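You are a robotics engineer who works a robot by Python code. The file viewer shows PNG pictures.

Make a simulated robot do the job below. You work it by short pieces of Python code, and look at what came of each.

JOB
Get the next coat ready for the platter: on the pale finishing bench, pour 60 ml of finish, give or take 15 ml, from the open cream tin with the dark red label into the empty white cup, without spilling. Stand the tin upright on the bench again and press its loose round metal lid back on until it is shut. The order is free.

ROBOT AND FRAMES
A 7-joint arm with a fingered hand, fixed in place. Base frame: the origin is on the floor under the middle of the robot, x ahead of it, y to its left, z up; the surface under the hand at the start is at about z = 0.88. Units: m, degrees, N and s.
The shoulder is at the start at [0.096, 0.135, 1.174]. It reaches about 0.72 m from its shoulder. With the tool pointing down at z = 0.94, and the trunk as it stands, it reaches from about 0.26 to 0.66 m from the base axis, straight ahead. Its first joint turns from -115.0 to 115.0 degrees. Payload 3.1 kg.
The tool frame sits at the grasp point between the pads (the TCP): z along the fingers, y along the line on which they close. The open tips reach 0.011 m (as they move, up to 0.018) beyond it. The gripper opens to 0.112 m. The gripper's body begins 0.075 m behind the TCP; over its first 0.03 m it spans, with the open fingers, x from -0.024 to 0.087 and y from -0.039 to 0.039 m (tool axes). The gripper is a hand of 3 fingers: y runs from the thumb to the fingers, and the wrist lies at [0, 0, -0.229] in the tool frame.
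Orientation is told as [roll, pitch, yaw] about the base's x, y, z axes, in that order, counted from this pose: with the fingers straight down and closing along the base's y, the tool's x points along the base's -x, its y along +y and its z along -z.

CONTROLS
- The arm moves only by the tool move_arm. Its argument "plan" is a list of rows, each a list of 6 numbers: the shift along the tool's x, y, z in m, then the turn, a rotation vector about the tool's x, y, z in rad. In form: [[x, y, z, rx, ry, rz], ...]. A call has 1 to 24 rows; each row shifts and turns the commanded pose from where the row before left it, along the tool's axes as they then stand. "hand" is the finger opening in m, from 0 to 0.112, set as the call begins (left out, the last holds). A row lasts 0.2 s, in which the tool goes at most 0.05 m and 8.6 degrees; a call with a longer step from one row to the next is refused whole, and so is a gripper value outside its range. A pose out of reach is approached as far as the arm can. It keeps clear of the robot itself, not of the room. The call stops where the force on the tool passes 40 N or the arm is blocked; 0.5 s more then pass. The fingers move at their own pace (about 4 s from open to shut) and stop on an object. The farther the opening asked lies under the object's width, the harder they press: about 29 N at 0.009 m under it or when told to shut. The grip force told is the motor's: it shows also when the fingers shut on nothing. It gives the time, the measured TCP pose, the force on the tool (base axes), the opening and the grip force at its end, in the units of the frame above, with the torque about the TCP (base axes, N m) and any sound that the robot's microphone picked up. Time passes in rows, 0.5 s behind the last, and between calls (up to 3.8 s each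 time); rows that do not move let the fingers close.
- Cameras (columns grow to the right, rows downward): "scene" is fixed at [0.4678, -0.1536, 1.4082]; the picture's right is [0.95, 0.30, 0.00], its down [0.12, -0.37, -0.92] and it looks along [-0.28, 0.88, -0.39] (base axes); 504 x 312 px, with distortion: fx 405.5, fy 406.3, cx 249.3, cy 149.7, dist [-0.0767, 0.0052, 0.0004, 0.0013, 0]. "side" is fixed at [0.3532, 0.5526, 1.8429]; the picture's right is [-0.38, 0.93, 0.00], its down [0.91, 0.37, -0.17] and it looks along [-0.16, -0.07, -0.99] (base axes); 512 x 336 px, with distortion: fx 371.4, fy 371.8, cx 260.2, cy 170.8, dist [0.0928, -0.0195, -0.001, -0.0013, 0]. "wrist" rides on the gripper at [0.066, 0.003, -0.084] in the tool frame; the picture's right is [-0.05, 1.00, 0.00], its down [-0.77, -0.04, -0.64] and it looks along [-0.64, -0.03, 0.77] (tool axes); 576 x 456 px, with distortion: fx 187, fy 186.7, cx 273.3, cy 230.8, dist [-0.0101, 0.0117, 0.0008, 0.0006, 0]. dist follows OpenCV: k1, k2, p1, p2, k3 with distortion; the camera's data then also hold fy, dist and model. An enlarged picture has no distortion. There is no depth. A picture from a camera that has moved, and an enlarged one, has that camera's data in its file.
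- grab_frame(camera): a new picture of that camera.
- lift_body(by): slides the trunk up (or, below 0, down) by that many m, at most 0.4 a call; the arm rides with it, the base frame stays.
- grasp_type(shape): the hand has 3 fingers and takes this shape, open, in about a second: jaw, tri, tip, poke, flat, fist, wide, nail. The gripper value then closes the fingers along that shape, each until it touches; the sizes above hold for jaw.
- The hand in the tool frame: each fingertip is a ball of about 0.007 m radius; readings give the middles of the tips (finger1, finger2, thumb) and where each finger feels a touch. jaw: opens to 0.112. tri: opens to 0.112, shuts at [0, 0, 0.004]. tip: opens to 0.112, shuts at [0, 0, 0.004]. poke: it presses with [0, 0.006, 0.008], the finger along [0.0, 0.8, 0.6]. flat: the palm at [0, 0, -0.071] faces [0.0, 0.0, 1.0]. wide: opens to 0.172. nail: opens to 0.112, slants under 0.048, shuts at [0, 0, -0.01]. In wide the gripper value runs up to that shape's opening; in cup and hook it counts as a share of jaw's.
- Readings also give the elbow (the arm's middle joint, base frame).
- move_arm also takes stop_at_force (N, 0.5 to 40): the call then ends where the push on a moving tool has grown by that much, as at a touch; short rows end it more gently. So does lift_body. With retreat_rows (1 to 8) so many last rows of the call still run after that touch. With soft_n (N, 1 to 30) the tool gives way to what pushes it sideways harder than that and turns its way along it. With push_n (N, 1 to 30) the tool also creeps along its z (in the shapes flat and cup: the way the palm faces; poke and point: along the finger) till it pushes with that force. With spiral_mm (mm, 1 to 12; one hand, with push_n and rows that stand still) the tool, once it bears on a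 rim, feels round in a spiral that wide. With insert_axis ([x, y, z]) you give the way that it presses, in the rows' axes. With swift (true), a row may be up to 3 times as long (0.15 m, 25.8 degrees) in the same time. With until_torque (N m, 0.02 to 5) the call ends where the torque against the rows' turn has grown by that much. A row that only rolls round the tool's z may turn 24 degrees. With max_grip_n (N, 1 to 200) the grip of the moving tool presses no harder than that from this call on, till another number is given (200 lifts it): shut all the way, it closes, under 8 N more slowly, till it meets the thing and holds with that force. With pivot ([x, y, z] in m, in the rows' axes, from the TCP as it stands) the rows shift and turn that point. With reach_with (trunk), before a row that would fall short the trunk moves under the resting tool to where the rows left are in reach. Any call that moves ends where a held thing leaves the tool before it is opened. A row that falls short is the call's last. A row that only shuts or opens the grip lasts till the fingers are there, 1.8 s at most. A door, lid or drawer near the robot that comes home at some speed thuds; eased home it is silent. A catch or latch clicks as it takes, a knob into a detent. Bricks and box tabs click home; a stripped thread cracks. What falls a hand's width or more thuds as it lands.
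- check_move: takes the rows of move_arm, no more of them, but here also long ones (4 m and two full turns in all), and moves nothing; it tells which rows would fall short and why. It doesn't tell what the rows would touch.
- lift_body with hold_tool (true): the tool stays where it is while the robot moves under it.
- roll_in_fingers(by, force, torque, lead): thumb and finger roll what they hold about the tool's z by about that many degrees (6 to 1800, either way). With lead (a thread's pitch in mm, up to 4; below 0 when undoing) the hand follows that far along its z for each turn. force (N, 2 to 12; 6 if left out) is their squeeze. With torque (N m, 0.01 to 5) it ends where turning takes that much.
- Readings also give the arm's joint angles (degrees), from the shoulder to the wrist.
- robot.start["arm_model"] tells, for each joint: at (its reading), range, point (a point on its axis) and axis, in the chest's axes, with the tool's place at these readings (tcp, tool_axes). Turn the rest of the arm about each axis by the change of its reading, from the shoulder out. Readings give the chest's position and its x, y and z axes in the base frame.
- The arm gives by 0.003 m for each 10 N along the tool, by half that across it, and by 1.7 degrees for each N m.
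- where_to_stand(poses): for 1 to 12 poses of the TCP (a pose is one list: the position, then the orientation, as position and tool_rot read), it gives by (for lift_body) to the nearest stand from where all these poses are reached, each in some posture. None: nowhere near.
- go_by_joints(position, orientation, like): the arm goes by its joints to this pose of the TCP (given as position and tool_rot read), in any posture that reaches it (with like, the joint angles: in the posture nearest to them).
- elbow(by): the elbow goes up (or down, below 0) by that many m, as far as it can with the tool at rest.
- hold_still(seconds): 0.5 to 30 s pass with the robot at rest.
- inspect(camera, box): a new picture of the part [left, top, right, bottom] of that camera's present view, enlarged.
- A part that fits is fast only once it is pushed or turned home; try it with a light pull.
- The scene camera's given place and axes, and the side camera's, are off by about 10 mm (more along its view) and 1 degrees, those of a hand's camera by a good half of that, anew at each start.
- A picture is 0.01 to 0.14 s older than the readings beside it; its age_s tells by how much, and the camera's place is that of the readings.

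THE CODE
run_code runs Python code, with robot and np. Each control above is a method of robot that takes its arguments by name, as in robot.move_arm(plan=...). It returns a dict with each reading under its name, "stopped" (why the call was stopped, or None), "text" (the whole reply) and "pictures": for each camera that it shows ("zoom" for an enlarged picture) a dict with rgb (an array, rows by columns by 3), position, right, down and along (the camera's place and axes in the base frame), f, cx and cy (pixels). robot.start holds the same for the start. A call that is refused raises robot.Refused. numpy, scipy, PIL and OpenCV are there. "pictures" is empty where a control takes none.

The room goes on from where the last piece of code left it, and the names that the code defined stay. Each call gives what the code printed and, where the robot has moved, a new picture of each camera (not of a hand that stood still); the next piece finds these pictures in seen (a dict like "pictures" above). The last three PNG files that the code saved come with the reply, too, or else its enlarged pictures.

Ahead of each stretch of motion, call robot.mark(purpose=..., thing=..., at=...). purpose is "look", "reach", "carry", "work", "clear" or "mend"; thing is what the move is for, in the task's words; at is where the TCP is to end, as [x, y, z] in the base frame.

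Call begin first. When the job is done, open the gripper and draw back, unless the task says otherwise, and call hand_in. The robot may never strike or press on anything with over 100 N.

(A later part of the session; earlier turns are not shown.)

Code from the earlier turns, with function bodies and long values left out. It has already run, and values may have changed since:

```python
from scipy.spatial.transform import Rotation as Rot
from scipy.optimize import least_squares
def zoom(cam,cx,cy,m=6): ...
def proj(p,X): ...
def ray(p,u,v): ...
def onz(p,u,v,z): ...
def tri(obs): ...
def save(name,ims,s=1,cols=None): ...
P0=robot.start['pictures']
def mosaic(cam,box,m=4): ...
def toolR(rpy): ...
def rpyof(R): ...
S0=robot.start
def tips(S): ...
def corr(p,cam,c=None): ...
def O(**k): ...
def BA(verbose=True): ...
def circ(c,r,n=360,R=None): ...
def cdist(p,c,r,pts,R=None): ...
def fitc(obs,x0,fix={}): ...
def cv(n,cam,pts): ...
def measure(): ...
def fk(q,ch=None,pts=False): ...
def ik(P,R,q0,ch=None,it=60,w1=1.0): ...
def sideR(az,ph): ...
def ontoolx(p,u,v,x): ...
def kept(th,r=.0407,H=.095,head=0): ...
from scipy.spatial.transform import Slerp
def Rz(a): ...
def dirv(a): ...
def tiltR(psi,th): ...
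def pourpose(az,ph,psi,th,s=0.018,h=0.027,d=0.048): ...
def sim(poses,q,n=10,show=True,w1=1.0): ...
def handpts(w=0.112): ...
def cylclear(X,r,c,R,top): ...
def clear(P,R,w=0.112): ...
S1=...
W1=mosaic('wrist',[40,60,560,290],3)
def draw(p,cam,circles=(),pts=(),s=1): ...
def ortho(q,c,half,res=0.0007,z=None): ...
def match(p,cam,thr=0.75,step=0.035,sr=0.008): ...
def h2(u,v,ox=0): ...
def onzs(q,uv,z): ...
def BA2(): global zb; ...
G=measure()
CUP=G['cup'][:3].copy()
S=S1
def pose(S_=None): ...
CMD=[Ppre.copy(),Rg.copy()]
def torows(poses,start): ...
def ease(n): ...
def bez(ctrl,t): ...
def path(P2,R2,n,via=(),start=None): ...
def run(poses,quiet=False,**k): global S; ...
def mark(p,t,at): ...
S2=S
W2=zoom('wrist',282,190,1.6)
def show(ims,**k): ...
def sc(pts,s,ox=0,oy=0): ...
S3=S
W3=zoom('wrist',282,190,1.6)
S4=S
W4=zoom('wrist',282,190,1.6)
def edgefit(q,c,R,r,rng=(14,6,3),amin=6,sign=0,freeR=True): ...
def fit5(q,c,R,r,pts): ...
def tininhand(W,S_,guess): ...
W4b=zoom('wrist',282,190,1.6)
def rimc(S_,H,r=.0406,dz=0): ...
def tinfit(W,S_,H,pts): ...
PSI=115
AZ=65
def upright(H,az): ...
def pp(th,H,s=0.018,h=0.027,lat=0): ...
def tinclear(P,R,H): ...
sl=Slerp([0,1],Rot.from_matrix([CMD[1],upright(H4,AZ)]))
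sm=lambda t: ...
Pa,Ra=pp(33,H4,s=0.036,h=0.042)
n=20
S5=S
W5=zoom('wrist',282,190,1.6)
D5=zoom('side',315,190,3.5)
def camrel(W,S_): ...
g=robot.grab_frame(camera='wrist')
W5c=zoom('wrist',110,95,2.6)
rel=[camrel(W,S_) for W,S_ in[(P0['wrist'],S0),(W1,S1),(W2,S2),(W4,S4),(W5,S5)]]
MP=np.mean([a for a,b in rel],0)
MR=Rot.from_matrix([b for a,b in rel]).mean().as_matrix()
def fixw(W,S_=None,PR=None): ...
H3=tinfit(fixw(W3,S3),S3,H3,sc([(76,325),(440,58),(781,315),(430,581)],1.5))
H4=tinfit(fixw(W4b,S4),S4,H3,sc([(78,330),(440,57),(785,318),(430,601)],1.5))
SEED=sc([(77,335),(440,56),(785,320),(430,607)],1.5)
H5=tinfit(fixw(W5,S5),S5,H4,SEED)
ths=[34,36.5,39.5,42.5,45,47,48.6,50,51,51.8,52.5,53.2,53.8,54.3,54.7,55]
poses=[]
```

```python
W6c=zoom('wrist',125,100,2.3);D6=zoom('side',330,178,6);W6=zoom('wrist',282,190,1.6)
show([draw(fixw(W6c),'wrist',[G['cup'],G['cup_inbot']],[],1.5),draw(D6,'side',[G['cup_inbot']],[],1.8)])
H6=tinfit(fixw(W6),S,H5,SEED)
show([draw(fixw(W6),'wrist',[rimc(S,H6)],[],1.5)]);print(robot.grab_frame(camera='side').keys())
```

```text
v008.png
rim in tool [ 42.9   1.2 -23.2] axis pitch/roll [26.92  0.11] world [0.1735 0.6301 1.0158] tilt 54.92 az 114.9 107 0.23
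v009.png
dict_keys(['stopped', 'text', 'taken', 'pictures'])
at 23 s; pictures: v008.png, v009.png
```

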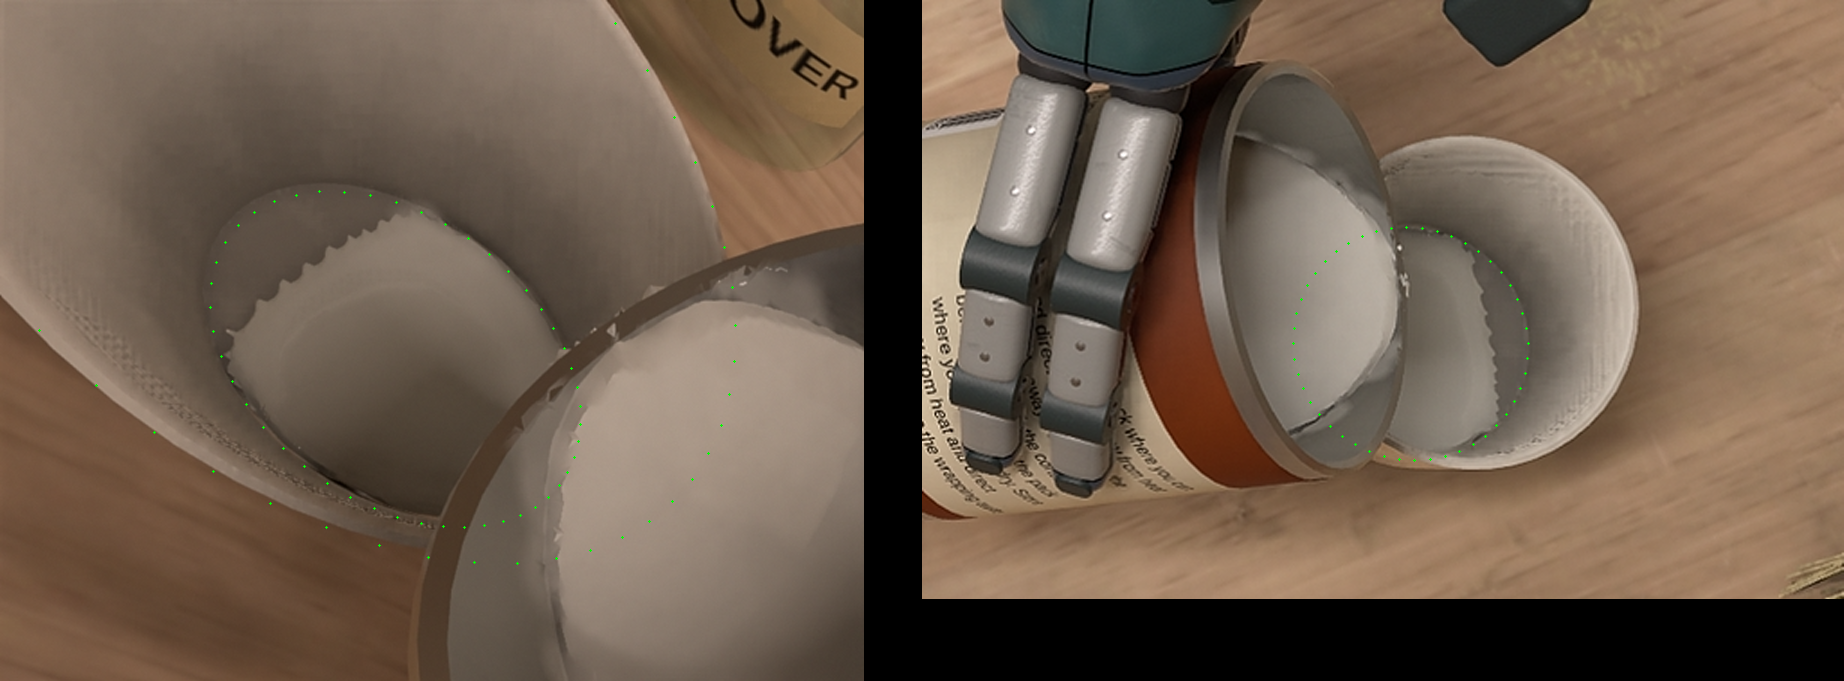

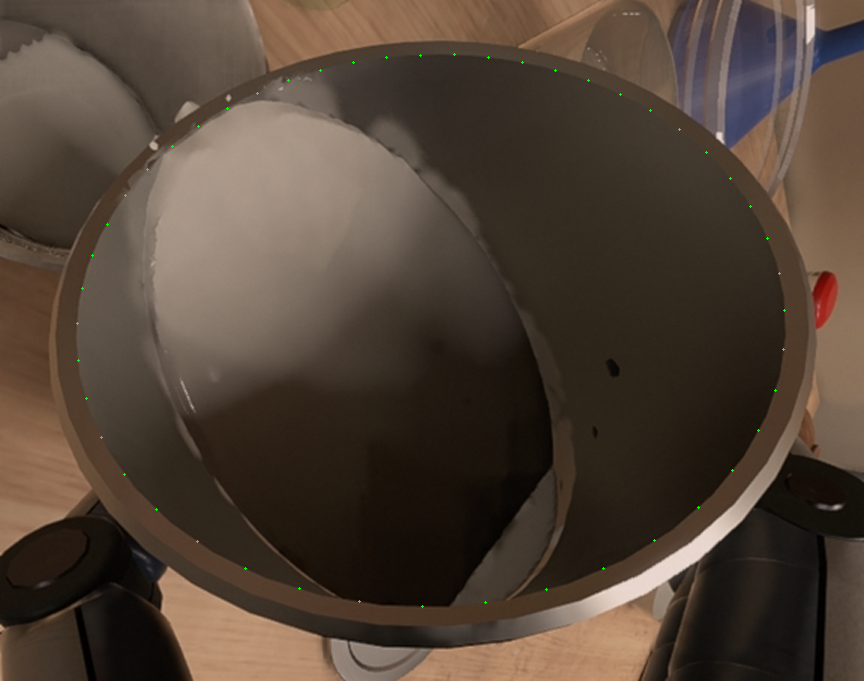

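```python
poses=[pp(55+4*t,H5,s=0.019-0.007*t,h=0.028) for t in ease(5)]
mark('work','pour finish from the tin into the white cup',poses[-1][0])
run(poses)
S7=S;W7c=zoom('wrist',125,100,2.3);D7=zoom('side',330,178,6)
show([draw(fixw(W7c),'wrist',[G['cup'],G['cup_inbot']],[],1.5),draw(D7,'side',[G['cup_inbot']],[],1.8)])
```

```text
clock: 24.7
position: [0.1859, 0.601, 0.9896]
tool_rot: [42.1, 11.9, -85.7]
wrist_force: [-0.2, 0.7, -2.9]
ft_torque: [0.03, 0.02, 0.01]
grip_width: 0.0817
grip_force: 24.6
shape: jaw
fingertips: [[0.0103, 0.0475, 0.0048], [-0.01, 0.0488, 0.0046], [0.0001, -0.0445, 0.0044]]
touch: [[0.0091, 0.0447, -0.0008], [-0.0093, 0.0447, 0.0051], [0.0002, -0.042, -0.0008]]
joint angles: [-94.5, 2.9, 59.3, 72.6, 122.1, -51.4, -48.6]
elbow: [0.0433, 0.3599, 1.2858]
joints allow a turn about the tool's z of: [140.0, -120.0]
trunk travel left (down, up): [-0.771, 0.219]
chest position: [-0.0008, 0.0053, 1.1946]
chest axes: [[1.0, 0.0, 0.0009], [0.0, 1.0, -0.0047], [-0.0009, 0.0047, 1.0]]
stopped None err mm [-0.9 -0.6  0.1] deg [-0.11  0.17  0.02]
v010.png
at 25 s; pictures: scene, wrist, side, v010.png
```

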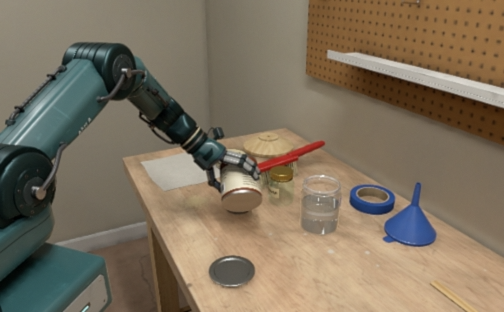

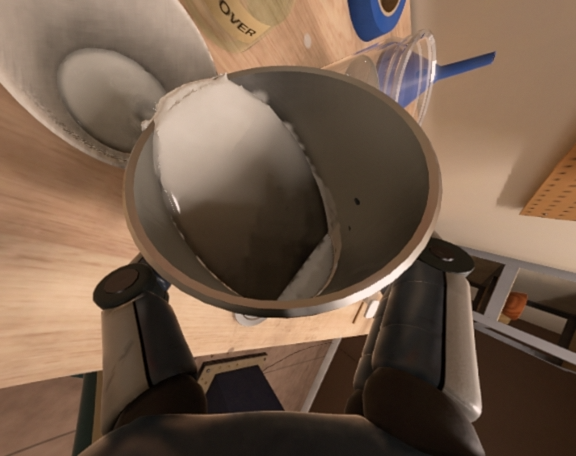

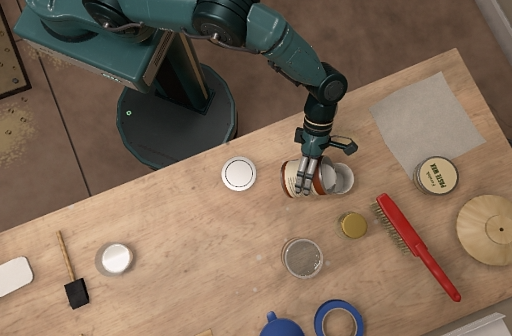

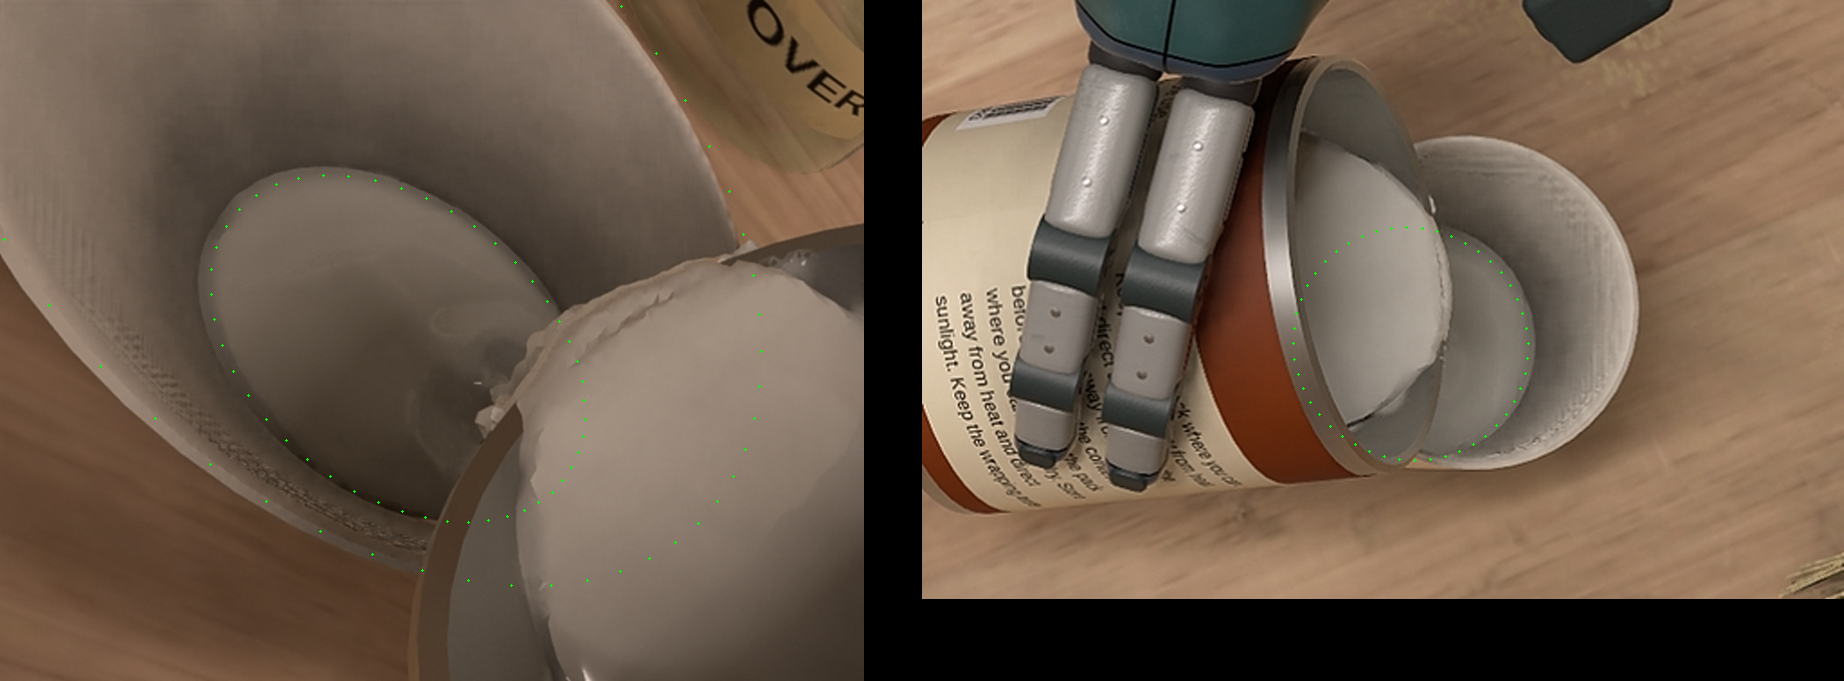

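```python
W8c=zoom('wrist',125,100,2.3);D8=zoom('side',330,178,6);W8=zoom('wrist',282,190,1.6)
Z0=0.8825
def cupr(z): return .0284+(z-Z0)*(.0358-.0284)/(.950-Z0)
def cupv(z): r0=.0284;r=cupr(z);return np.pi*(z-Z0)/3*(r0*r0+r0*r+r*r)*1e6
zs=np.linspace(Z0,.95,200)
def ring(v): z=np.interp(v,cupv(zs),zs);return np.r_[CUP[:2],z,cupr(z)]
show([draw(fixw(W8c),'wrist',[G['cup'],ring(0),ring(30),ring(60)],[],1.5),draw(D8,'side',[G['cup'],ring(0),ring(30),ring(60)],[],1.8)])
show([W8],s=1.5)
```

```text
v011.png
v012.png
at 29 s; pictures: v011.png, v012.png
```

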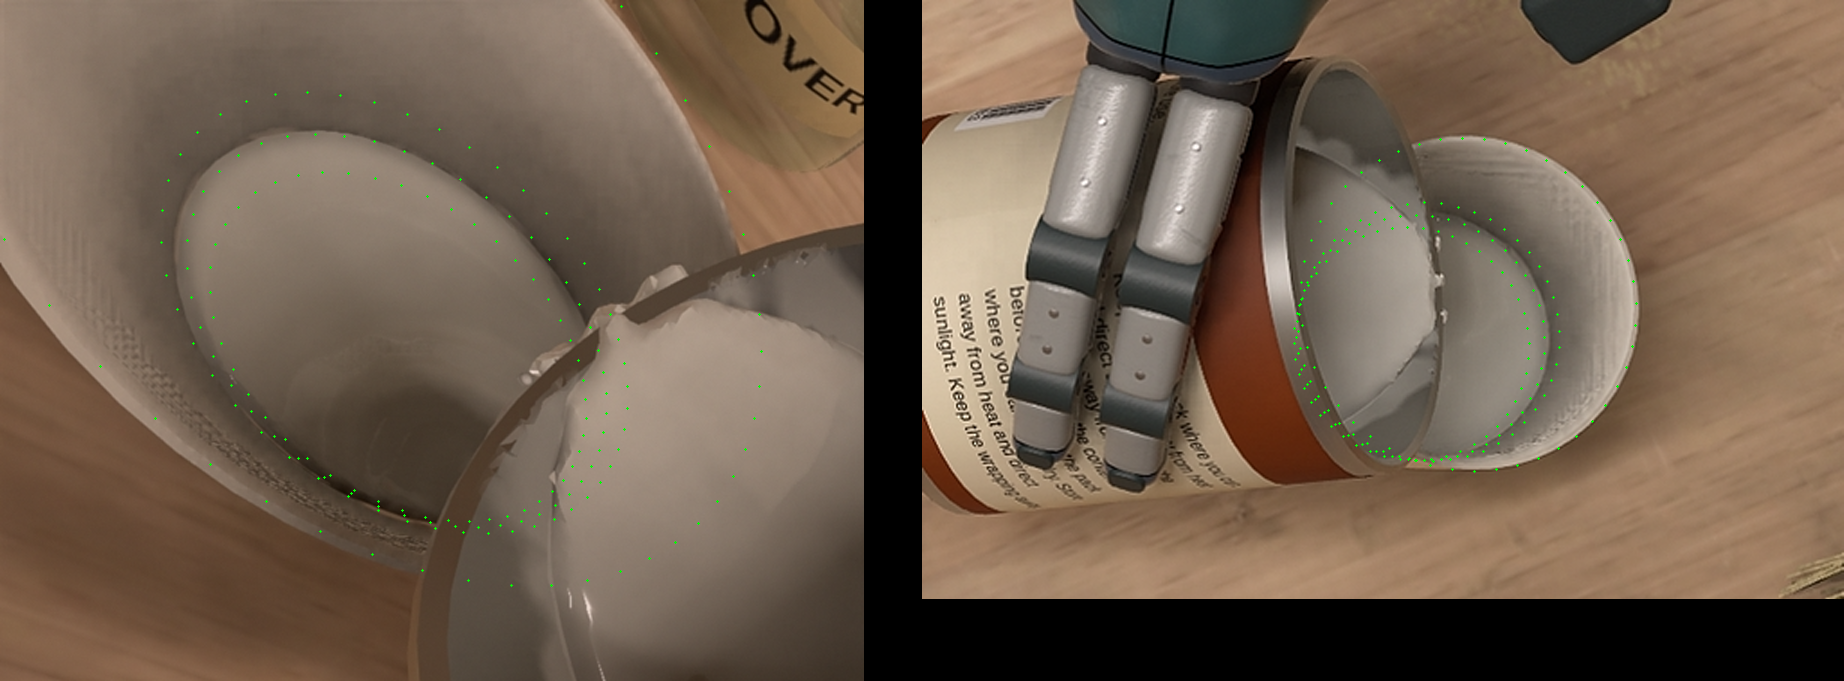

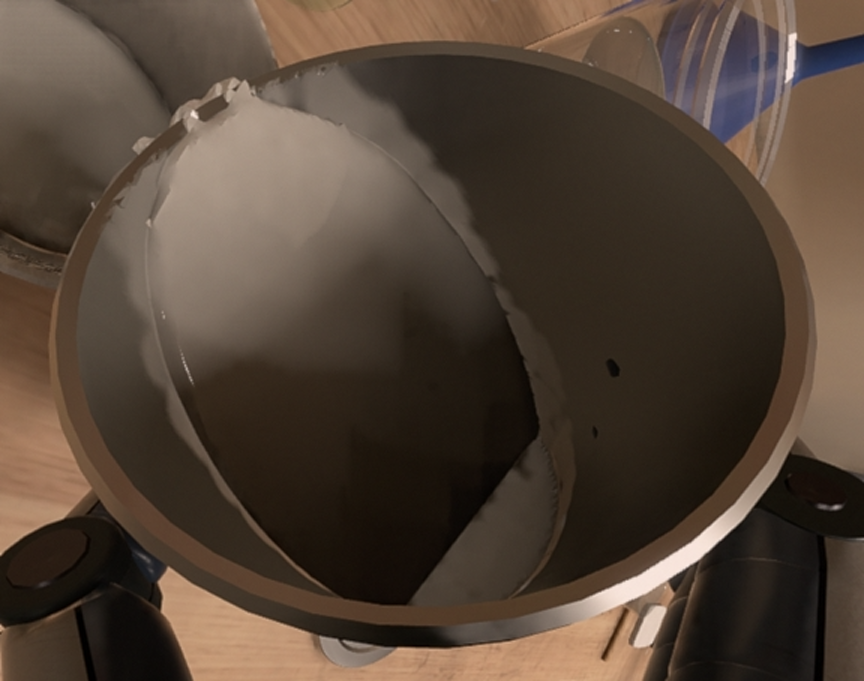

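```python
W9c=zoom('wrist',125,100,2.3);D9=zoom('side',330,178,6)
poses=[pp(59+2.3*t,H5,s=0.012,h=0.028) for t in ease(4)]
mark('work','pour finish from the tin into the white cup',poses[-1][0])
run(poses)
def level(q,pts,c=None):
    c=CUP if c is None else c
    f=least_squares(lambda x:cdist(q,[c[0],c[1],x[0]],cupr(x[0]),pts),[.895],x_scale=.001);return f.x[0].round(4),cupv(f.x[0]).round(1),f.fun.round(1)
print('empty',level(*cv('cup','side',[(940,226),(1065,340),(1030,262)])))
print('t29 side',level(corr(D8,'side'),sc([(1450,214),(1515,252),(1549,335),(1528,410)],1.8,922)))
def tinvol(W,S_,H,wall,chord):
    P,R=pose(S_);q=corr(fixw(W,S_),'wrist');c=P+R@H[0];a=R@H[1][:,2];zz=[]
    for u in wall:
        d=ray(q,*u);o=q['position']-c;dp=d-(d@a)*a;op=o-(o@a)*a
        t=max(np.roots([dp@dp,2*op@dp,op@op-.0404**2]));zz.append((q['position']+t*d)[2])
    z=np.mean(zz);dep=[(c-onz(q,*u,z))@a for u in chord]
    th=np.arccos(a[2]);head=z-(c[2]-.0406*np.sin(th));Hh=np.mean(dep)
    print('z',np.round(zz,4),'depth',np.round(dep,4),'head',head,'tilt',np.degrees(th),'poured',np.pi*.0406**2*(Hh-.0503)*1e6-kept(np.degrees(th),.0406,Hh,head))
tinvol(W8,S7,H5,sc([(147,280),(178,400),(250,520),(400,168),(485,272),(530,370)],1.5),sc([(538,438),(412,603)],1.5))
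show([draw(fixw(W9c,S7),'wrist',[G['cup'],ring(30),ring(60)],[],1.5),draw(D9,'side',[G['cup'],ring(30),ring(60)],[],1.8)])
```

```text
clock: 33.8
position: [0.1868, 0.6008, 0.9916]
tool_rot: [43.1, 9.8, -85.6]
wrist_force: [0.1, 0.1, -2.5]
ft_torque: [0.02, 0.02, 0.0]
grip_width: 0.0817
grip_force: 23.8
shape: jaw
fingertips: [[0.0096, 0.049, 0.0051], [-0.0112, 0.0498, 0.0047], [0.0001, -0.0445, 0.0044]]
touch: [[0.0092, 0.0463, 0.0003], [-0.0093, 0.0466, 0.0051], [-0.0012, -0.0408, -0.0009]]
joint angles: [-94.6, 2.5, 60.6, 69.8, 123.4, -54.2, -51.6]
elbow: [0.0398, 0.3583, 1.283]
joints allow a turn about the tool's z of: [140.0, -120.0]
trunk travel left (down, up): [-0.771, 0.219]
chest position: [-0.0008, 0.0051, 1.1946]
chest axes: [[1.0, 0.0, 0.0008], [0.0, 1.0, -0.0046], [-0.0008, 0.0046, 1.0]]
stopped None err mm [ 0.2 -1.3 -0.5] deg [-0.04  0.   -0.07]
empty (np.float64(0.884), np.float64(3.9), array([-0.6,  0.4,  0.1]))
t29 side (np.float64(0.8976), np.float64(40.6), array([-0. ,  0.1, -0.3,  0.4]))
z [0.9822 0.9828 0.984  0.9822 0.9834 0.9853] depth [0.0939 0.0942] head 0.002044487807813633 tilt 59.025118351403876 poured 51.47785561274401
v013.png
at 34 s; pictures: scene, wrist, side, v013.png
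```

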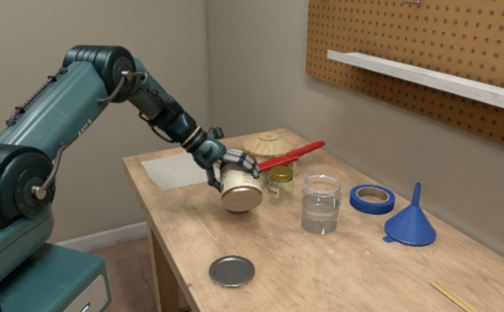

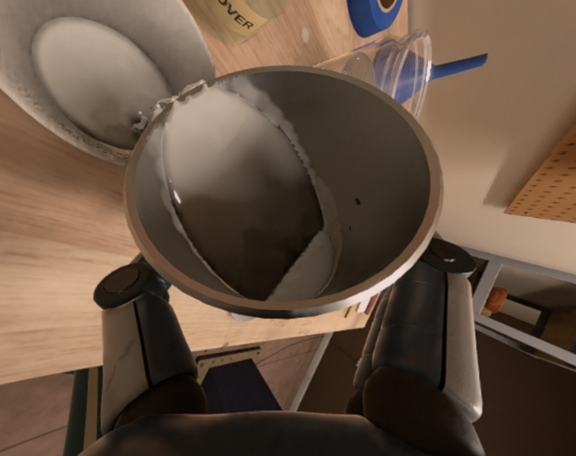

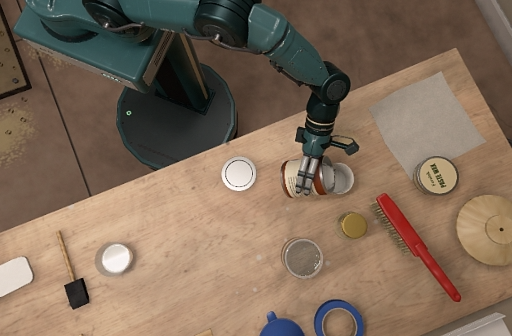

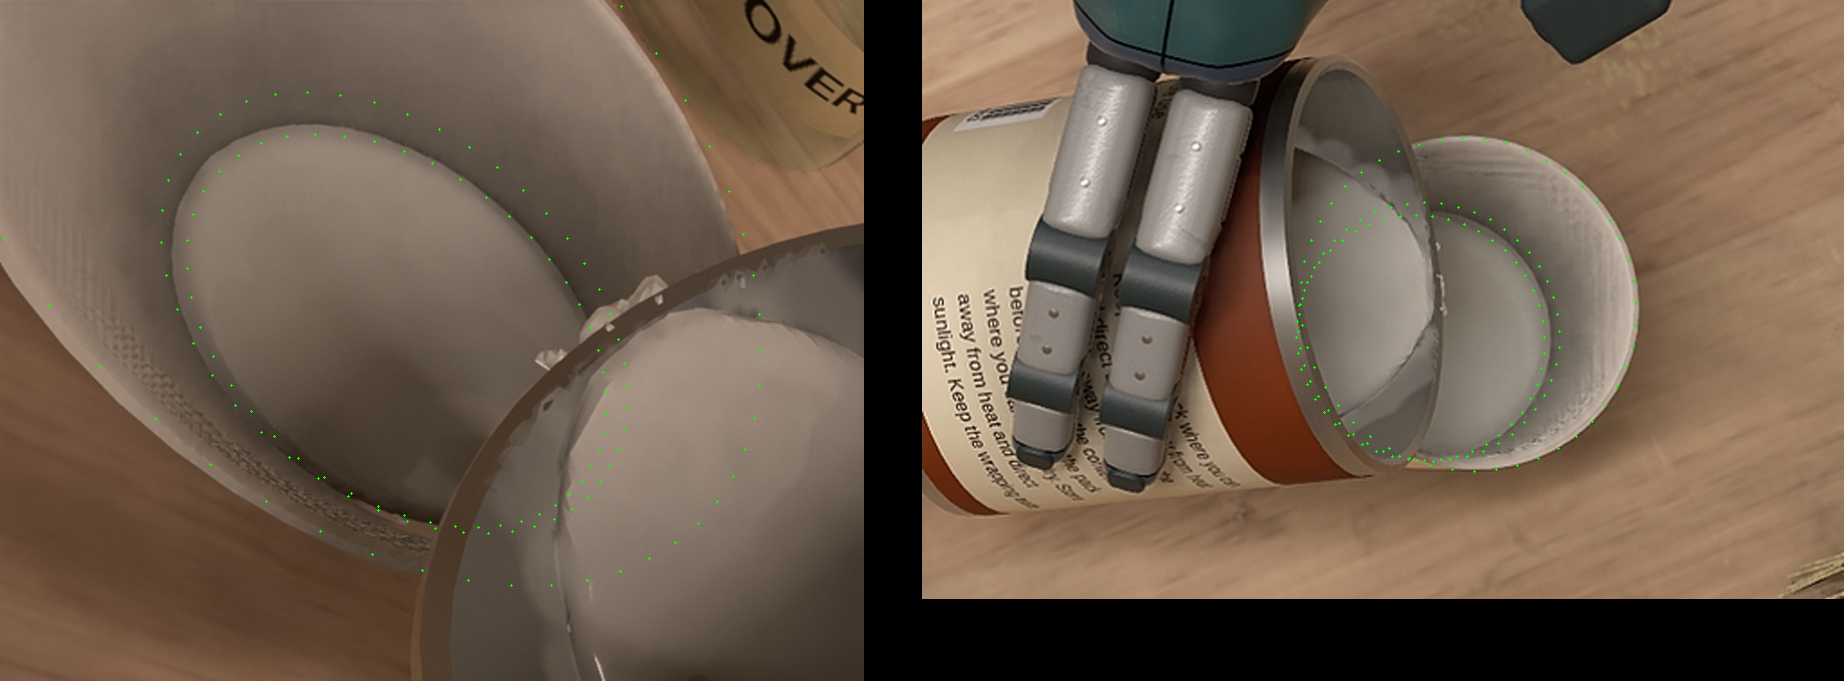

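```python
W10c=zoom('wrist',125,100,2.3);D10=zoom('side',330,178,6);S9=S
poses=[]
for t in ease(8):
    th=61.3+(42-61.3)*t;poses.append(pp(th,H5,s=0.012+0.005*t*t,h=0.028+0.012*t))
print([(tinclear(P,R,H5)['cup'],clear(P,R,.088)['cup']) for P,R in poses])
mark('work','pour finish from the tin into the white cup',poses[-1][0])
run(poses)
show([draw(fixw(W10c,S9),'wrist',[G['cup'],ring(45),ring(60),ring(75)],[],1.5),draw(D10,'side',[G['cup'],ring(45),ring(75)],[],1.8)])
```

```text
[(0.014, 0.018), (0.014, 0.017), (0.014, 0.016), (0.013, 0.015), (0.013, 0.014), (0.013, 0.014), (0.013, 0.013), (0.013, 0.013)]
clock: 39.6
position: [0.1889, 0.5971, 0.9827]
tool_rot: [35.7, 27.9, -87.8]
wrist_force: [-0.9, -1.2, -2.6]
ft_torque: [-0.02, 0.0, -0.06]
grip_width: 0.0817
grip_force: 23.7
shape: jaw
fingertips: [[0.0096, 0.049, 0.0051], [-0.0112, 0.0498, 0.0047], [0.0001, -0.0445, 0.0044]]
touch: [[0.0088, 0.0463, -0.0001], [-0.0088, 0.0458, 0.0053], [0.0005, -0.0411, -0.0006]]
joint angles: [-92.8, 3.9, 50.7, 94.8, 96.5, -34.3, -11.4]
elbow: [0.0555, 0.3447, 1.3164]
joints allow a turn about the tool's z of: [140.0, -160.0]
trunk travel left (down, up): [-0.771, 0.219]
chest position: [-0.0007, 0.0049, 1.1946]
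chest axes: [[1.0, 0.0, 0.0007], [0.0, 1.0, -0.0044], [-0.0007, 0.0044, 1.0]]
stopped None err mm [-0.2  0.4  0.2] deg [ 0.11 -0.11  0.13]
v014.png
at 40 s; pictures: scene, wrist, side, v014.png
```

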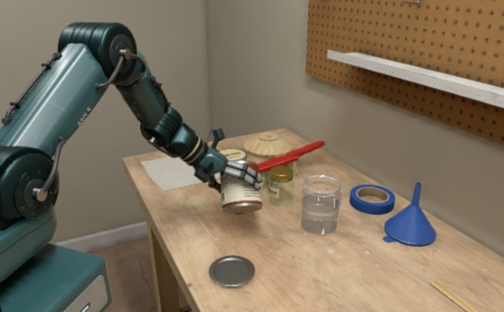

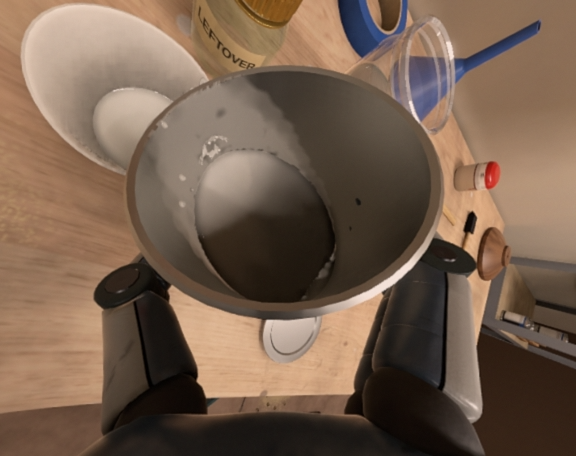

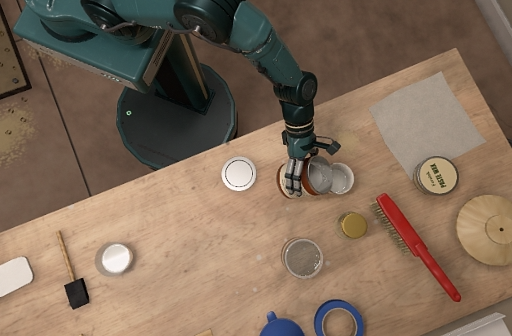

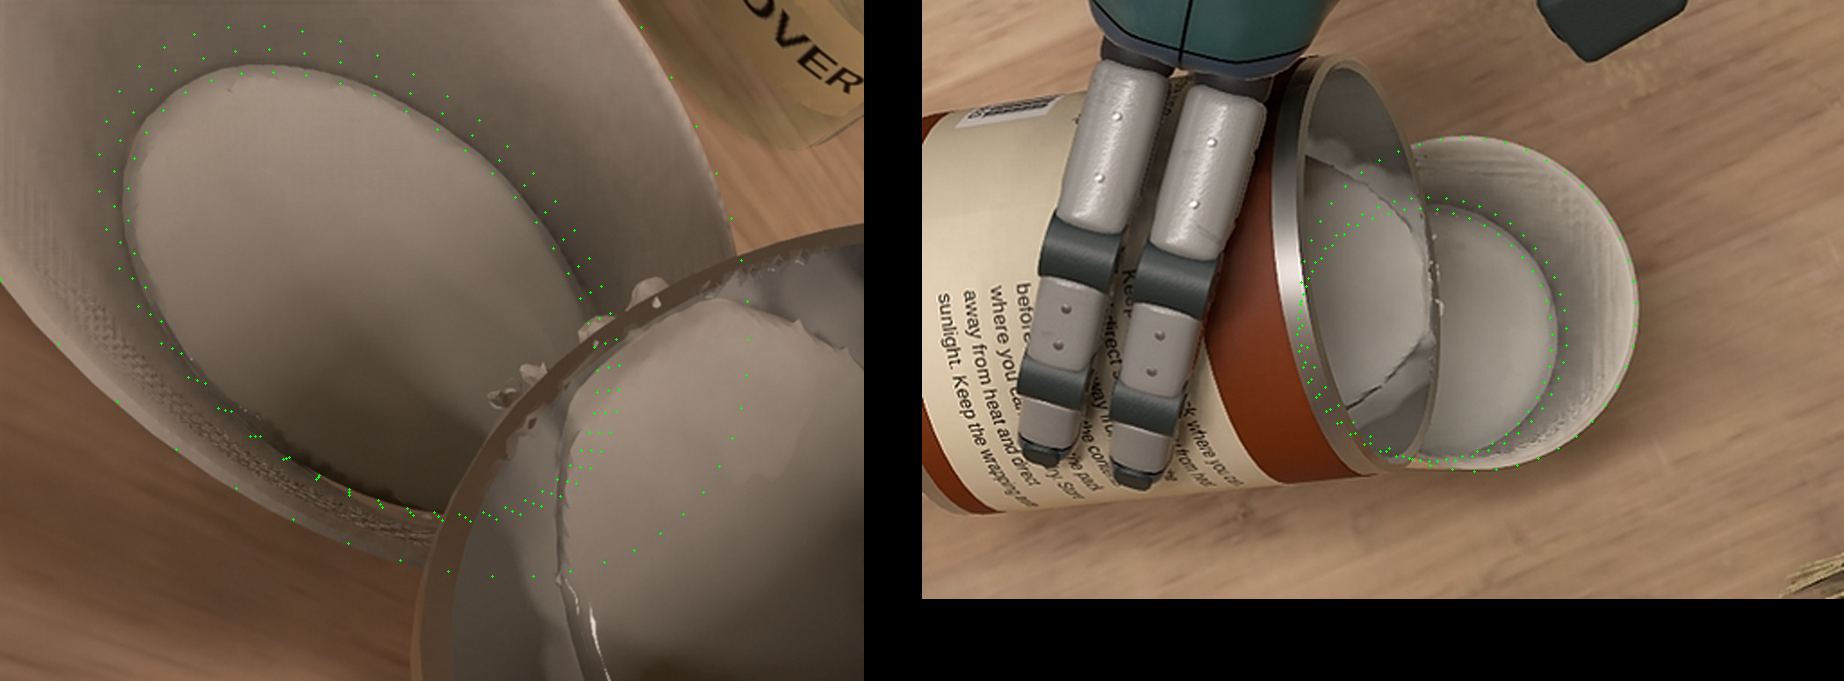

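```python
S11=S
W11c=zoom('wrist',115,92,2.5);D11=zoom('side',338,178,6);W11=zoom('wrist',282,190,1.6);C11=zoom('scene',240,205,5)
show([W11c,D11],s=1.8)
show([W11,C11],s=1.8)
H11=tinfit(fixw(W11),S,H5,SEED+[1,1])
```

```text
v015.png
v016.png
rim in tool [ 42.8   1.6 -23.5] axis pitch/roll [27.31  0.05] world [0.1754 0.625  1.0204] tilt 41.8 az 115.8 111 0.24
at 40 s; pictures: none, as the robot has not moved
```

View /workdir/runs/start0/v015.png

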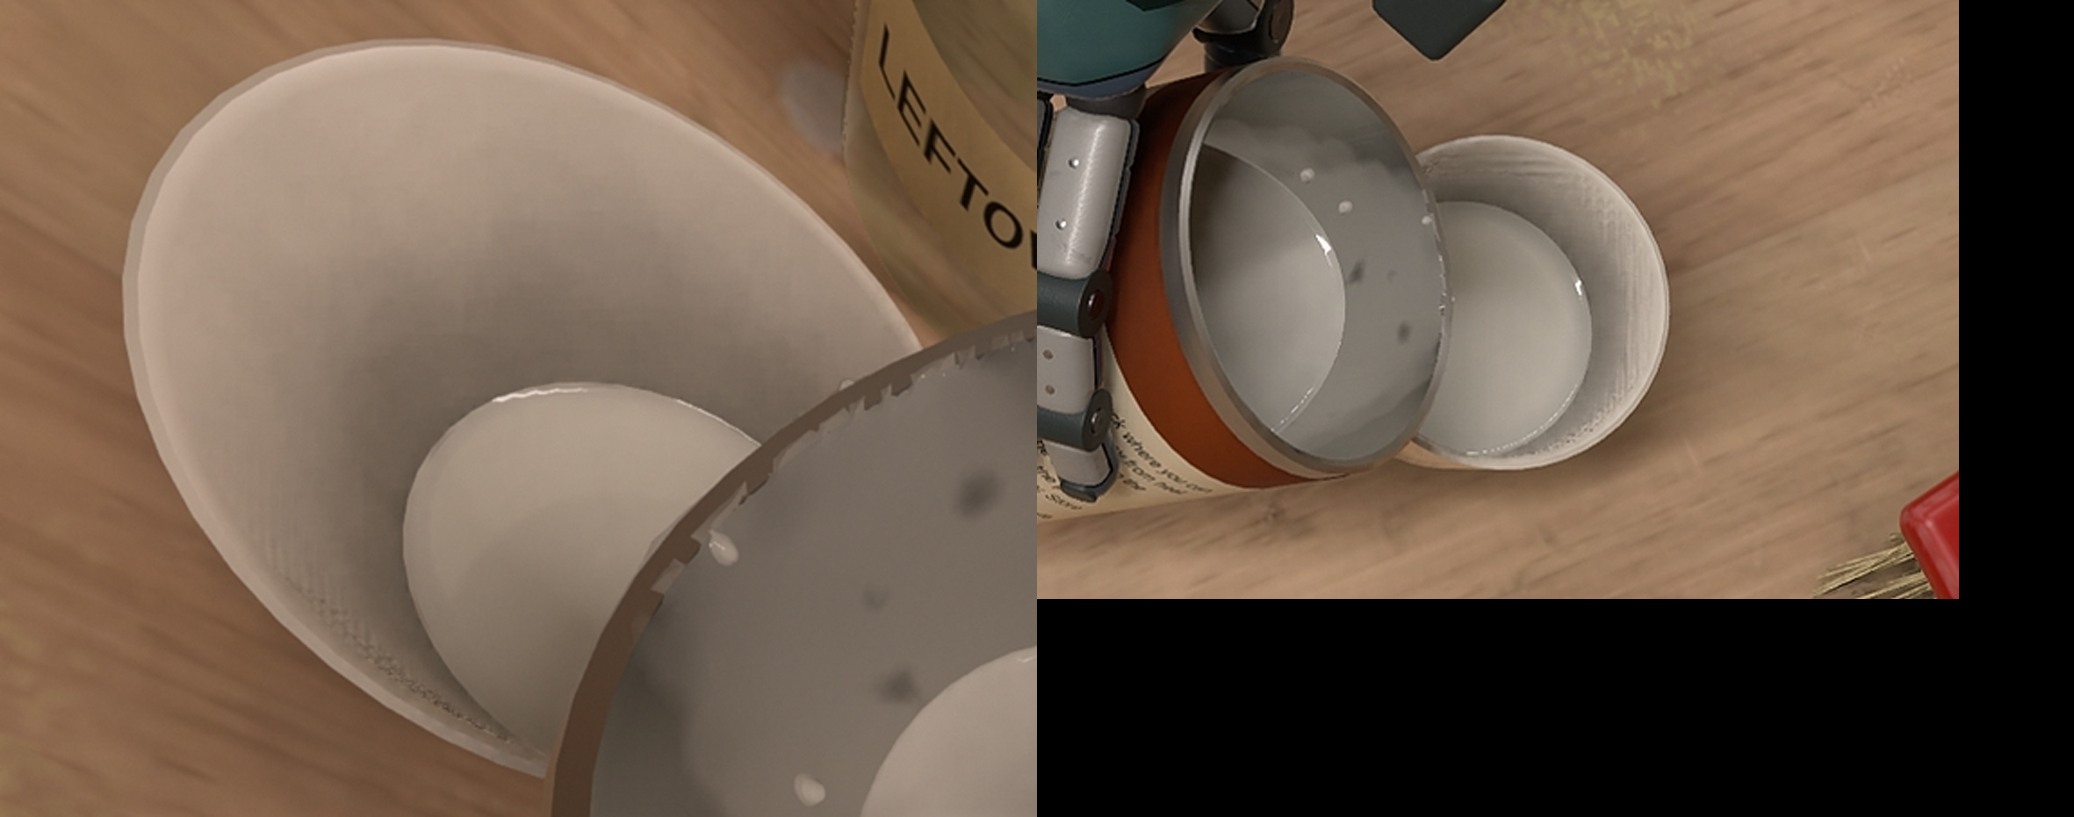

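View /workdir/runs/start0/v016.png

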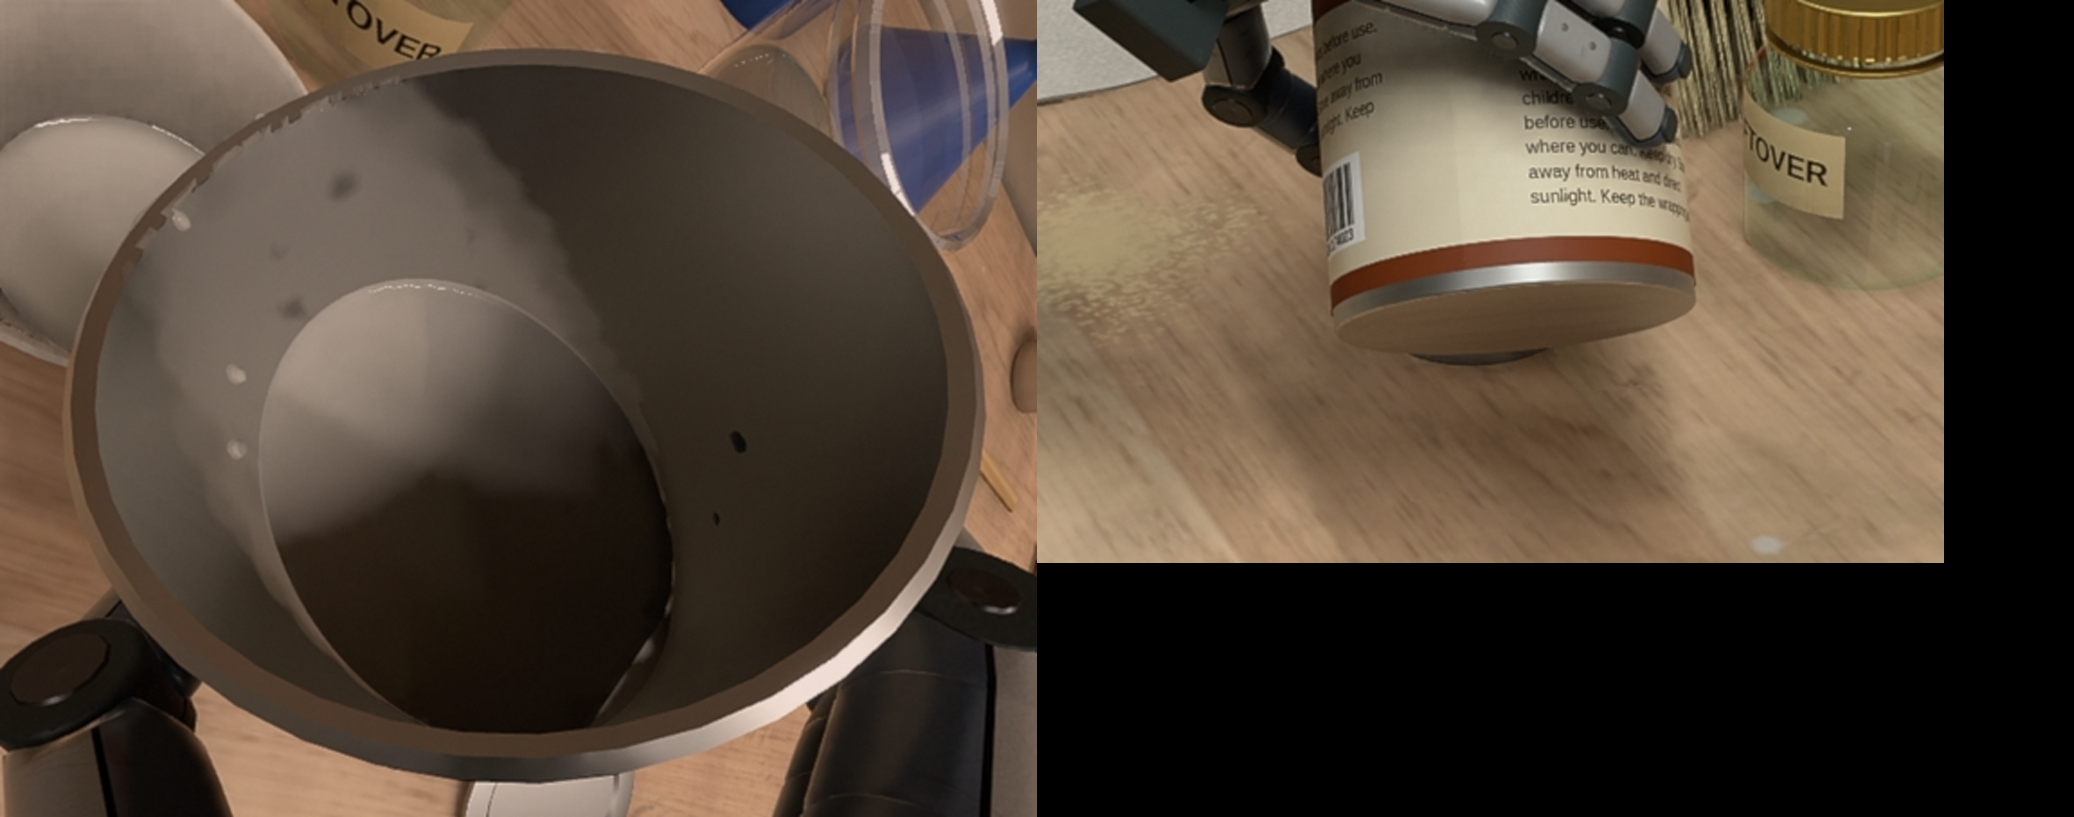

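```python
print('side',level(corr(D11,'side'),sc([(1465,201),(1545,232),(1591,325),(1560,415)],1.8,1037)))
q=corr(fixw(W11c,S11),'wrist')
cr=fitc([(q,sc([(430,38),(122,290),(200,108),(700,117),(900,308),(205,540),(400,712),(530,772)],1.8))],G['cup'],{3:.0378});print(cr)
L=sc([(570,381),(402,545),(450,425),(750,436),(450,682),(520,748)],1.8)
print('free liquid circle',fitc([(q,L)],ring(55),{0:cr[0][0],1:cr[0][1]}))
q2=dict(q);q2['position']=q['position']-(cr[0][:3]-G['cup'][:3]);print('wrist',level(q,L),level(q2,L))
q=corr(fixw(W5c,S5),'wrist')
cr5=fitc([(q,sc([(330,24),(66,240),(125,90),(560,82),(755,278),(130,425),(300,556),(465,604)],1.5))],G['cup'],{3:.0378});print(cr5)
L5=sc([(545,419),(421,520),(455,450),(432,580)],1.5)
q2=dict(q);q2['position']=q['position']-(cr5[0][:3]-G['cup'][:3]);print('wrist empty',level(q,L5),level(q2,L5))
def axisdepth(W,S_,H,wall):
    P,R=pose(S_);q=corr(fixw(W,S_),'wrist');c=P+R@H[0];a=R@H[1][:,2];zz=[]
    for u in wall:
        d=ray(q,*u);o=q['position']-c;dp=d-(d@a)*a;op=o-(o@a)*a
        t=max(np.roots([dp@dp,2*op@dp,op@op-.0406**2]));zz.append((q['position']+t*d)[2])
    d=(c[2]-np.array(zz))/a[2];print((d*1e3).round(1));return d.mean()
d0=axisdepth(W3,S3,H3,sc([(243,455),(428,290),(611,452),(300,325),(555,330)],1.5))
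d5=axisdepth(W5,S5,H5,sc([(206,385),(360,221),(580,460),(250,262),(500,282),(250,530)],1.5))
d1=axisdepth(W11,S11,H11,sc([(259,465),(420,279),(673,555),(305,325),(560,338),(320,645)],1.8))
print([np.pi*.0406**2*(d1-d)*1e6 for d in(d0,d5)])
```

```text
side (np.float64(0.9055), np.float64(63.5), array([-0.2,  0.8, -0. , -1. ]))
(array([0.1536262 , 0.67192827, 0.95020372, 0.0378    ]), np.float64(1.4))
free liquid circle (array([0.1536262 , 0.67192827, 0.90367628, 0.03151616]), np.float64(0.86))
wrist (np.float64(0.9086), np.float64(73.1), array([-1.1,  1.8,  2.1, -4.7,  3. ,  1.4])) (np.float64(0.9047), np.float64(61.2), array([-0.4, -0.5,  0.1, -0.5,  2.9,  3.1]))
(array([0.15361614, 0.67005205, 0.95063273, 0.0378    ]), np.float64(2.08))
wrist empty (np.float64(0.8836), np.float64(2.7), array([-2.2,  1.1,  0.2,  2.3])) (np.float64(0.8816), np.float64(-2.3), array([ 0.3, -0.8,  0.5, -0.3]))
[51.2 50.9 50.8 47.7 49.1]
[51.1 50.3 51.1 50.1 50.1 45.2]
[62.7 62.4 63.  62.4 62.7 56.3]
[np.float64(60.157135611039), np.float64(61.81720970981197)]
at 40 s; pictures: none, as the robot has not moved
```

```python
T2=np.array([.37,.468,.9786])
Rd=upright(H11,58);Pd=T2-Rd@H11[0]
n=18;poses=[];R1=upright(H11,AZ)
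sl1=Slerp([0,1],Rot.from_matrix([CMD[1],R1]))
for i in range(1,n+1):
    u=i/n
    poses.append((bez([CMD[0],CMD[0]-0.11*dirv(PSI),Pd+[-.01,0,.06],Pd+[0,0,.005]],sm(u)),Rz((58-AZ)*sm((u-.3)/.7))@sl1(sm(u/.7)).as_matrix()))
q=np.array(S['joint angles']);ok=True
for P,R in poses:
    q,e=ik(P,R,q);a=tinclear(P,R,H11);b=clear(P,R,.088);d={k:min(a[k],b[k]) for k in a};print(P.round(3),q.round(),d);ok&=d['cup']>=.01
if ok:
    mark('carry','open cream tin with the dark red label',Pd)
    run(poses)
    W12=zoom('wrist',282,190,1.6);H12=tinfit(fixw(W12),S,H11,SEED+[1,1])
```

```text
[0.19  0.594 0.982] [-93.   4.  51.  94.  97. -34. -11.] {'glass': 0.087, 'gold': 0.074, 'cup': 0.016, 'clear': 0.379, 'bench': 0.039}
[0.194 0.587 0.983] [-92.   4.  50.  99.  89. -32.  -3.] {'glass': 0.087, 'gold': 0.08, 'cup': 0.022, 'clear': 0.372, 'bench': 0.039}
[0.201 0.576 0.983] [-90.   3.  47. 105.  78. -31.  11.] {'glass': 0.088, 'gold': 0.088, 'cup': 0.032, 'clear': 0.36, 'bench': 0.039}
[0.21  0.562 0.983] [-87.   1.  45. 113.  63. -32.  27.] {'glass': 0.087, 'gold': 0.099, 'cup': 0.045, 'clear': 0.345, 'bench': 0.04}
[0.222 0.548 0.983] [-82.  -2.  43. 120.  48. -35.  44.] {'glass': 0.084, 'gold': 0.113, 'cup': 0.06, 'clear': 0.328, 'bench': 0.041}
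[0.238 0.533 0.983] [-76.  -6.  42. 126.  36. -40.  59.] {'glass': 0.082, 'gold': 0.128, 'cup': 0.077, 'clear': 0.309, 'bench': 0.042}
[0.255 0.519 0.982] [-71.  -8.  43. 131.  26. -47.  70.] {'glass': 0.081, 'gold': 0.143, 'cup': 0.095, 'clear': 0.29, 'bench': 0.044}
[0.274 0.507 0.981] [-66.  -9.  44. 134.  18. -54.  77.] {'glass': 0.081, 'gold': 0.159, 'cup': 0.113, 'clear': 0.268, 'bench': 0.045}
[0.293 0.496 0.979] [-62. -10.  47. 136.  11. -60.  83.] {'glass': 0.083, 'gold': 0.173, 'cup': 0.131, 'clear': 0.247, 'bench': 0.046}
[0.311 0.487 0.976] [-58. -10.  50. 136.   6. -65.  87.] {'glass': 0.085, 'gold': 0.185, 'cup': 0.147, 'clear': 0.227, 'bench': 0.045}
[0.328 0.481 0.972] [-55.  -9.  52. 135.   3. -69.  89.] {'glass': 0.089, 'gold': 0.193, 'cup': 0.162, 'clear': 0.211, 'bench': 0.042}
[0.342 0.476 0.966] [-53.  -9.  55. 133.   1. -71.  90.] {'glass': 0.092, 'gold': 0.199, 'cup': 0.173, 'clear': 0.197, 'bench': 0.038}
[0.353 0.473 0.96 ] [-52.  -8.  57. 132.   0. -71.  90.] {'glass': 0.094, 'gold': 0.204, 'cup': 0.182, 'clear': 0.188, 'bench': 0.032}
[0.361 0.471 0.953] [-51.  -8.  59. 130.  -0. -71.  90.] {'glass': 0.096, 'gold': 0.207, 'cup': 0.188, 'clear': 0.182, 'bench': 0.025}
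[0.365 0.47  0.946] [-51.  -8.  60. 128.   0. -71.  90.] {'glass': 0.097, 'gold': 0.209, 'cup': 0.192, 'clear': 0.178, 'bench': 0.018}
[0.368 0.47  0.94 ] [-51.  -8.  62. 127.   0. -72.  90.] {'glass': 0.097, 'gold': 0.21, 'cup': 0.194, 'clear': 0.176, 'bench': 0.012}
[0.369 0.47  0.936] [-51.  -8.  63. 126.   1. -72.  90.] {'glass': 0.097, 'gold': 0.21, 'cup': 0.195, 'clear': 0.176, 'bench': 0.008}
[0.369 0.47  0.935] [-51.  -8.  63. 126.   1. -72.  90.] {'glass': 0.097, 'gold': 0.21, 'cup': 0.195, 'clear': 0.176, 'bench': 0.007}
clock: 44.1
position: [0.3721, 0.47, 0.9339]
tool_rot: [0.0, 62.4, -121.9]
wrist_force: [-0.8, -0.5, -1.8]
ft_torque: [-0.04, 0.08, 0.0]
grip_width: 0.0816
grip_force: 23.4
shape: jaw
fingertips: [[0.0096, 0.049, 0.0051], [-0.0112, 0.0498, 0.0047], [-0.0005, -0.044, 0.0042]]
touch: [[0.0088, 0.0454, 0.0009], [-0.0096, 0.0473, 0.0048], [-0.0001, -0.0393, -0.0011]]
joint angles: [-56.5, 2.3, 63.1, 127.4, -3.8, -73.0, 89.4]
elbow: [0.2668, 0.2988, 1.2708]
joints allow a turn about the tool's z of: [80.0, -260.0]
trunk travel left (down, up): [-0.771, 0.219]
chest position: [0.0013, 0.0052, 1.1943]
chest axes: [[1.0, 0.0, -0.0009], [0.0, 1.0, -0.0037], [0.0009, 0.0037, 1.0]]
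stopped None err mm [ 2.7  0.1 -0.9] deg [-0.22  0.19  0.1 ]
rim in tool [ 42.2   0.8 -23.2] axis pitch/roll [28.95 -1.07] world [0.3722 0.4687 0.982 ] tilt 1.72 az -160.4 53 0.46
at 44 s; pictures: scene, wrist, side, 131_zoom.png
```

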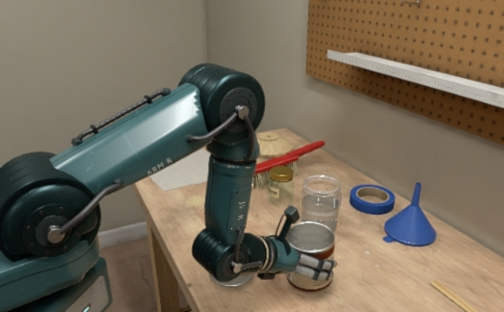

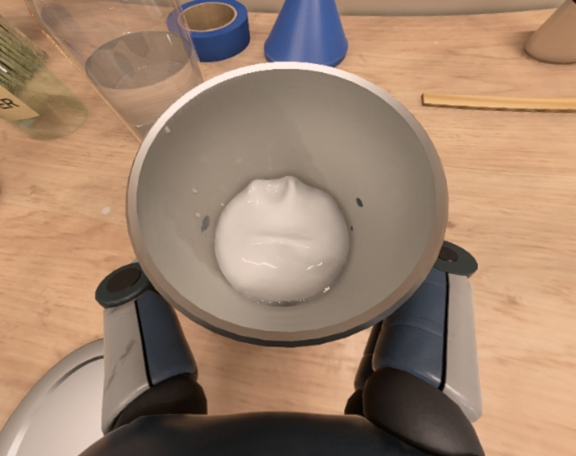

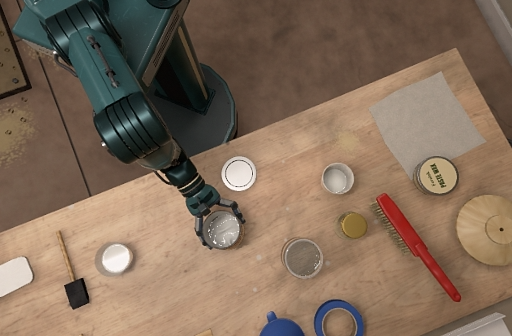

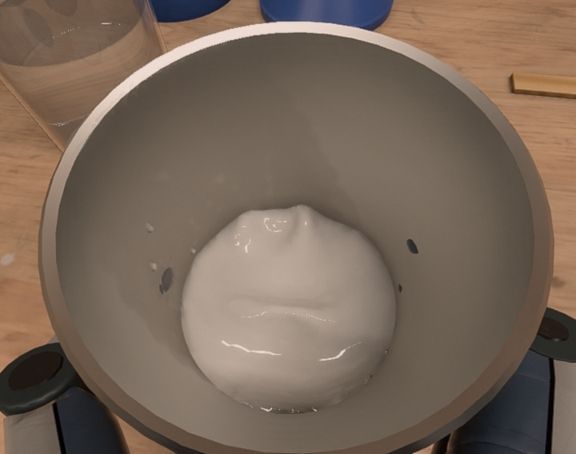

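```python
S12=S
W12=zoom('wrist',286,203,1.5);D12=zoom('side',265,215,2.5);C12=zoom('scene',300,258,3.5)
show([W12,C12],s=1.5);show([D12],s=2.5)
print(camrel(W12,S12)[0])
```

```text
v017.png
v018.png
[ 0.06601852  0.00277895 -0.08546187]
at 47 s; pictures: v017.png, v018.png
```

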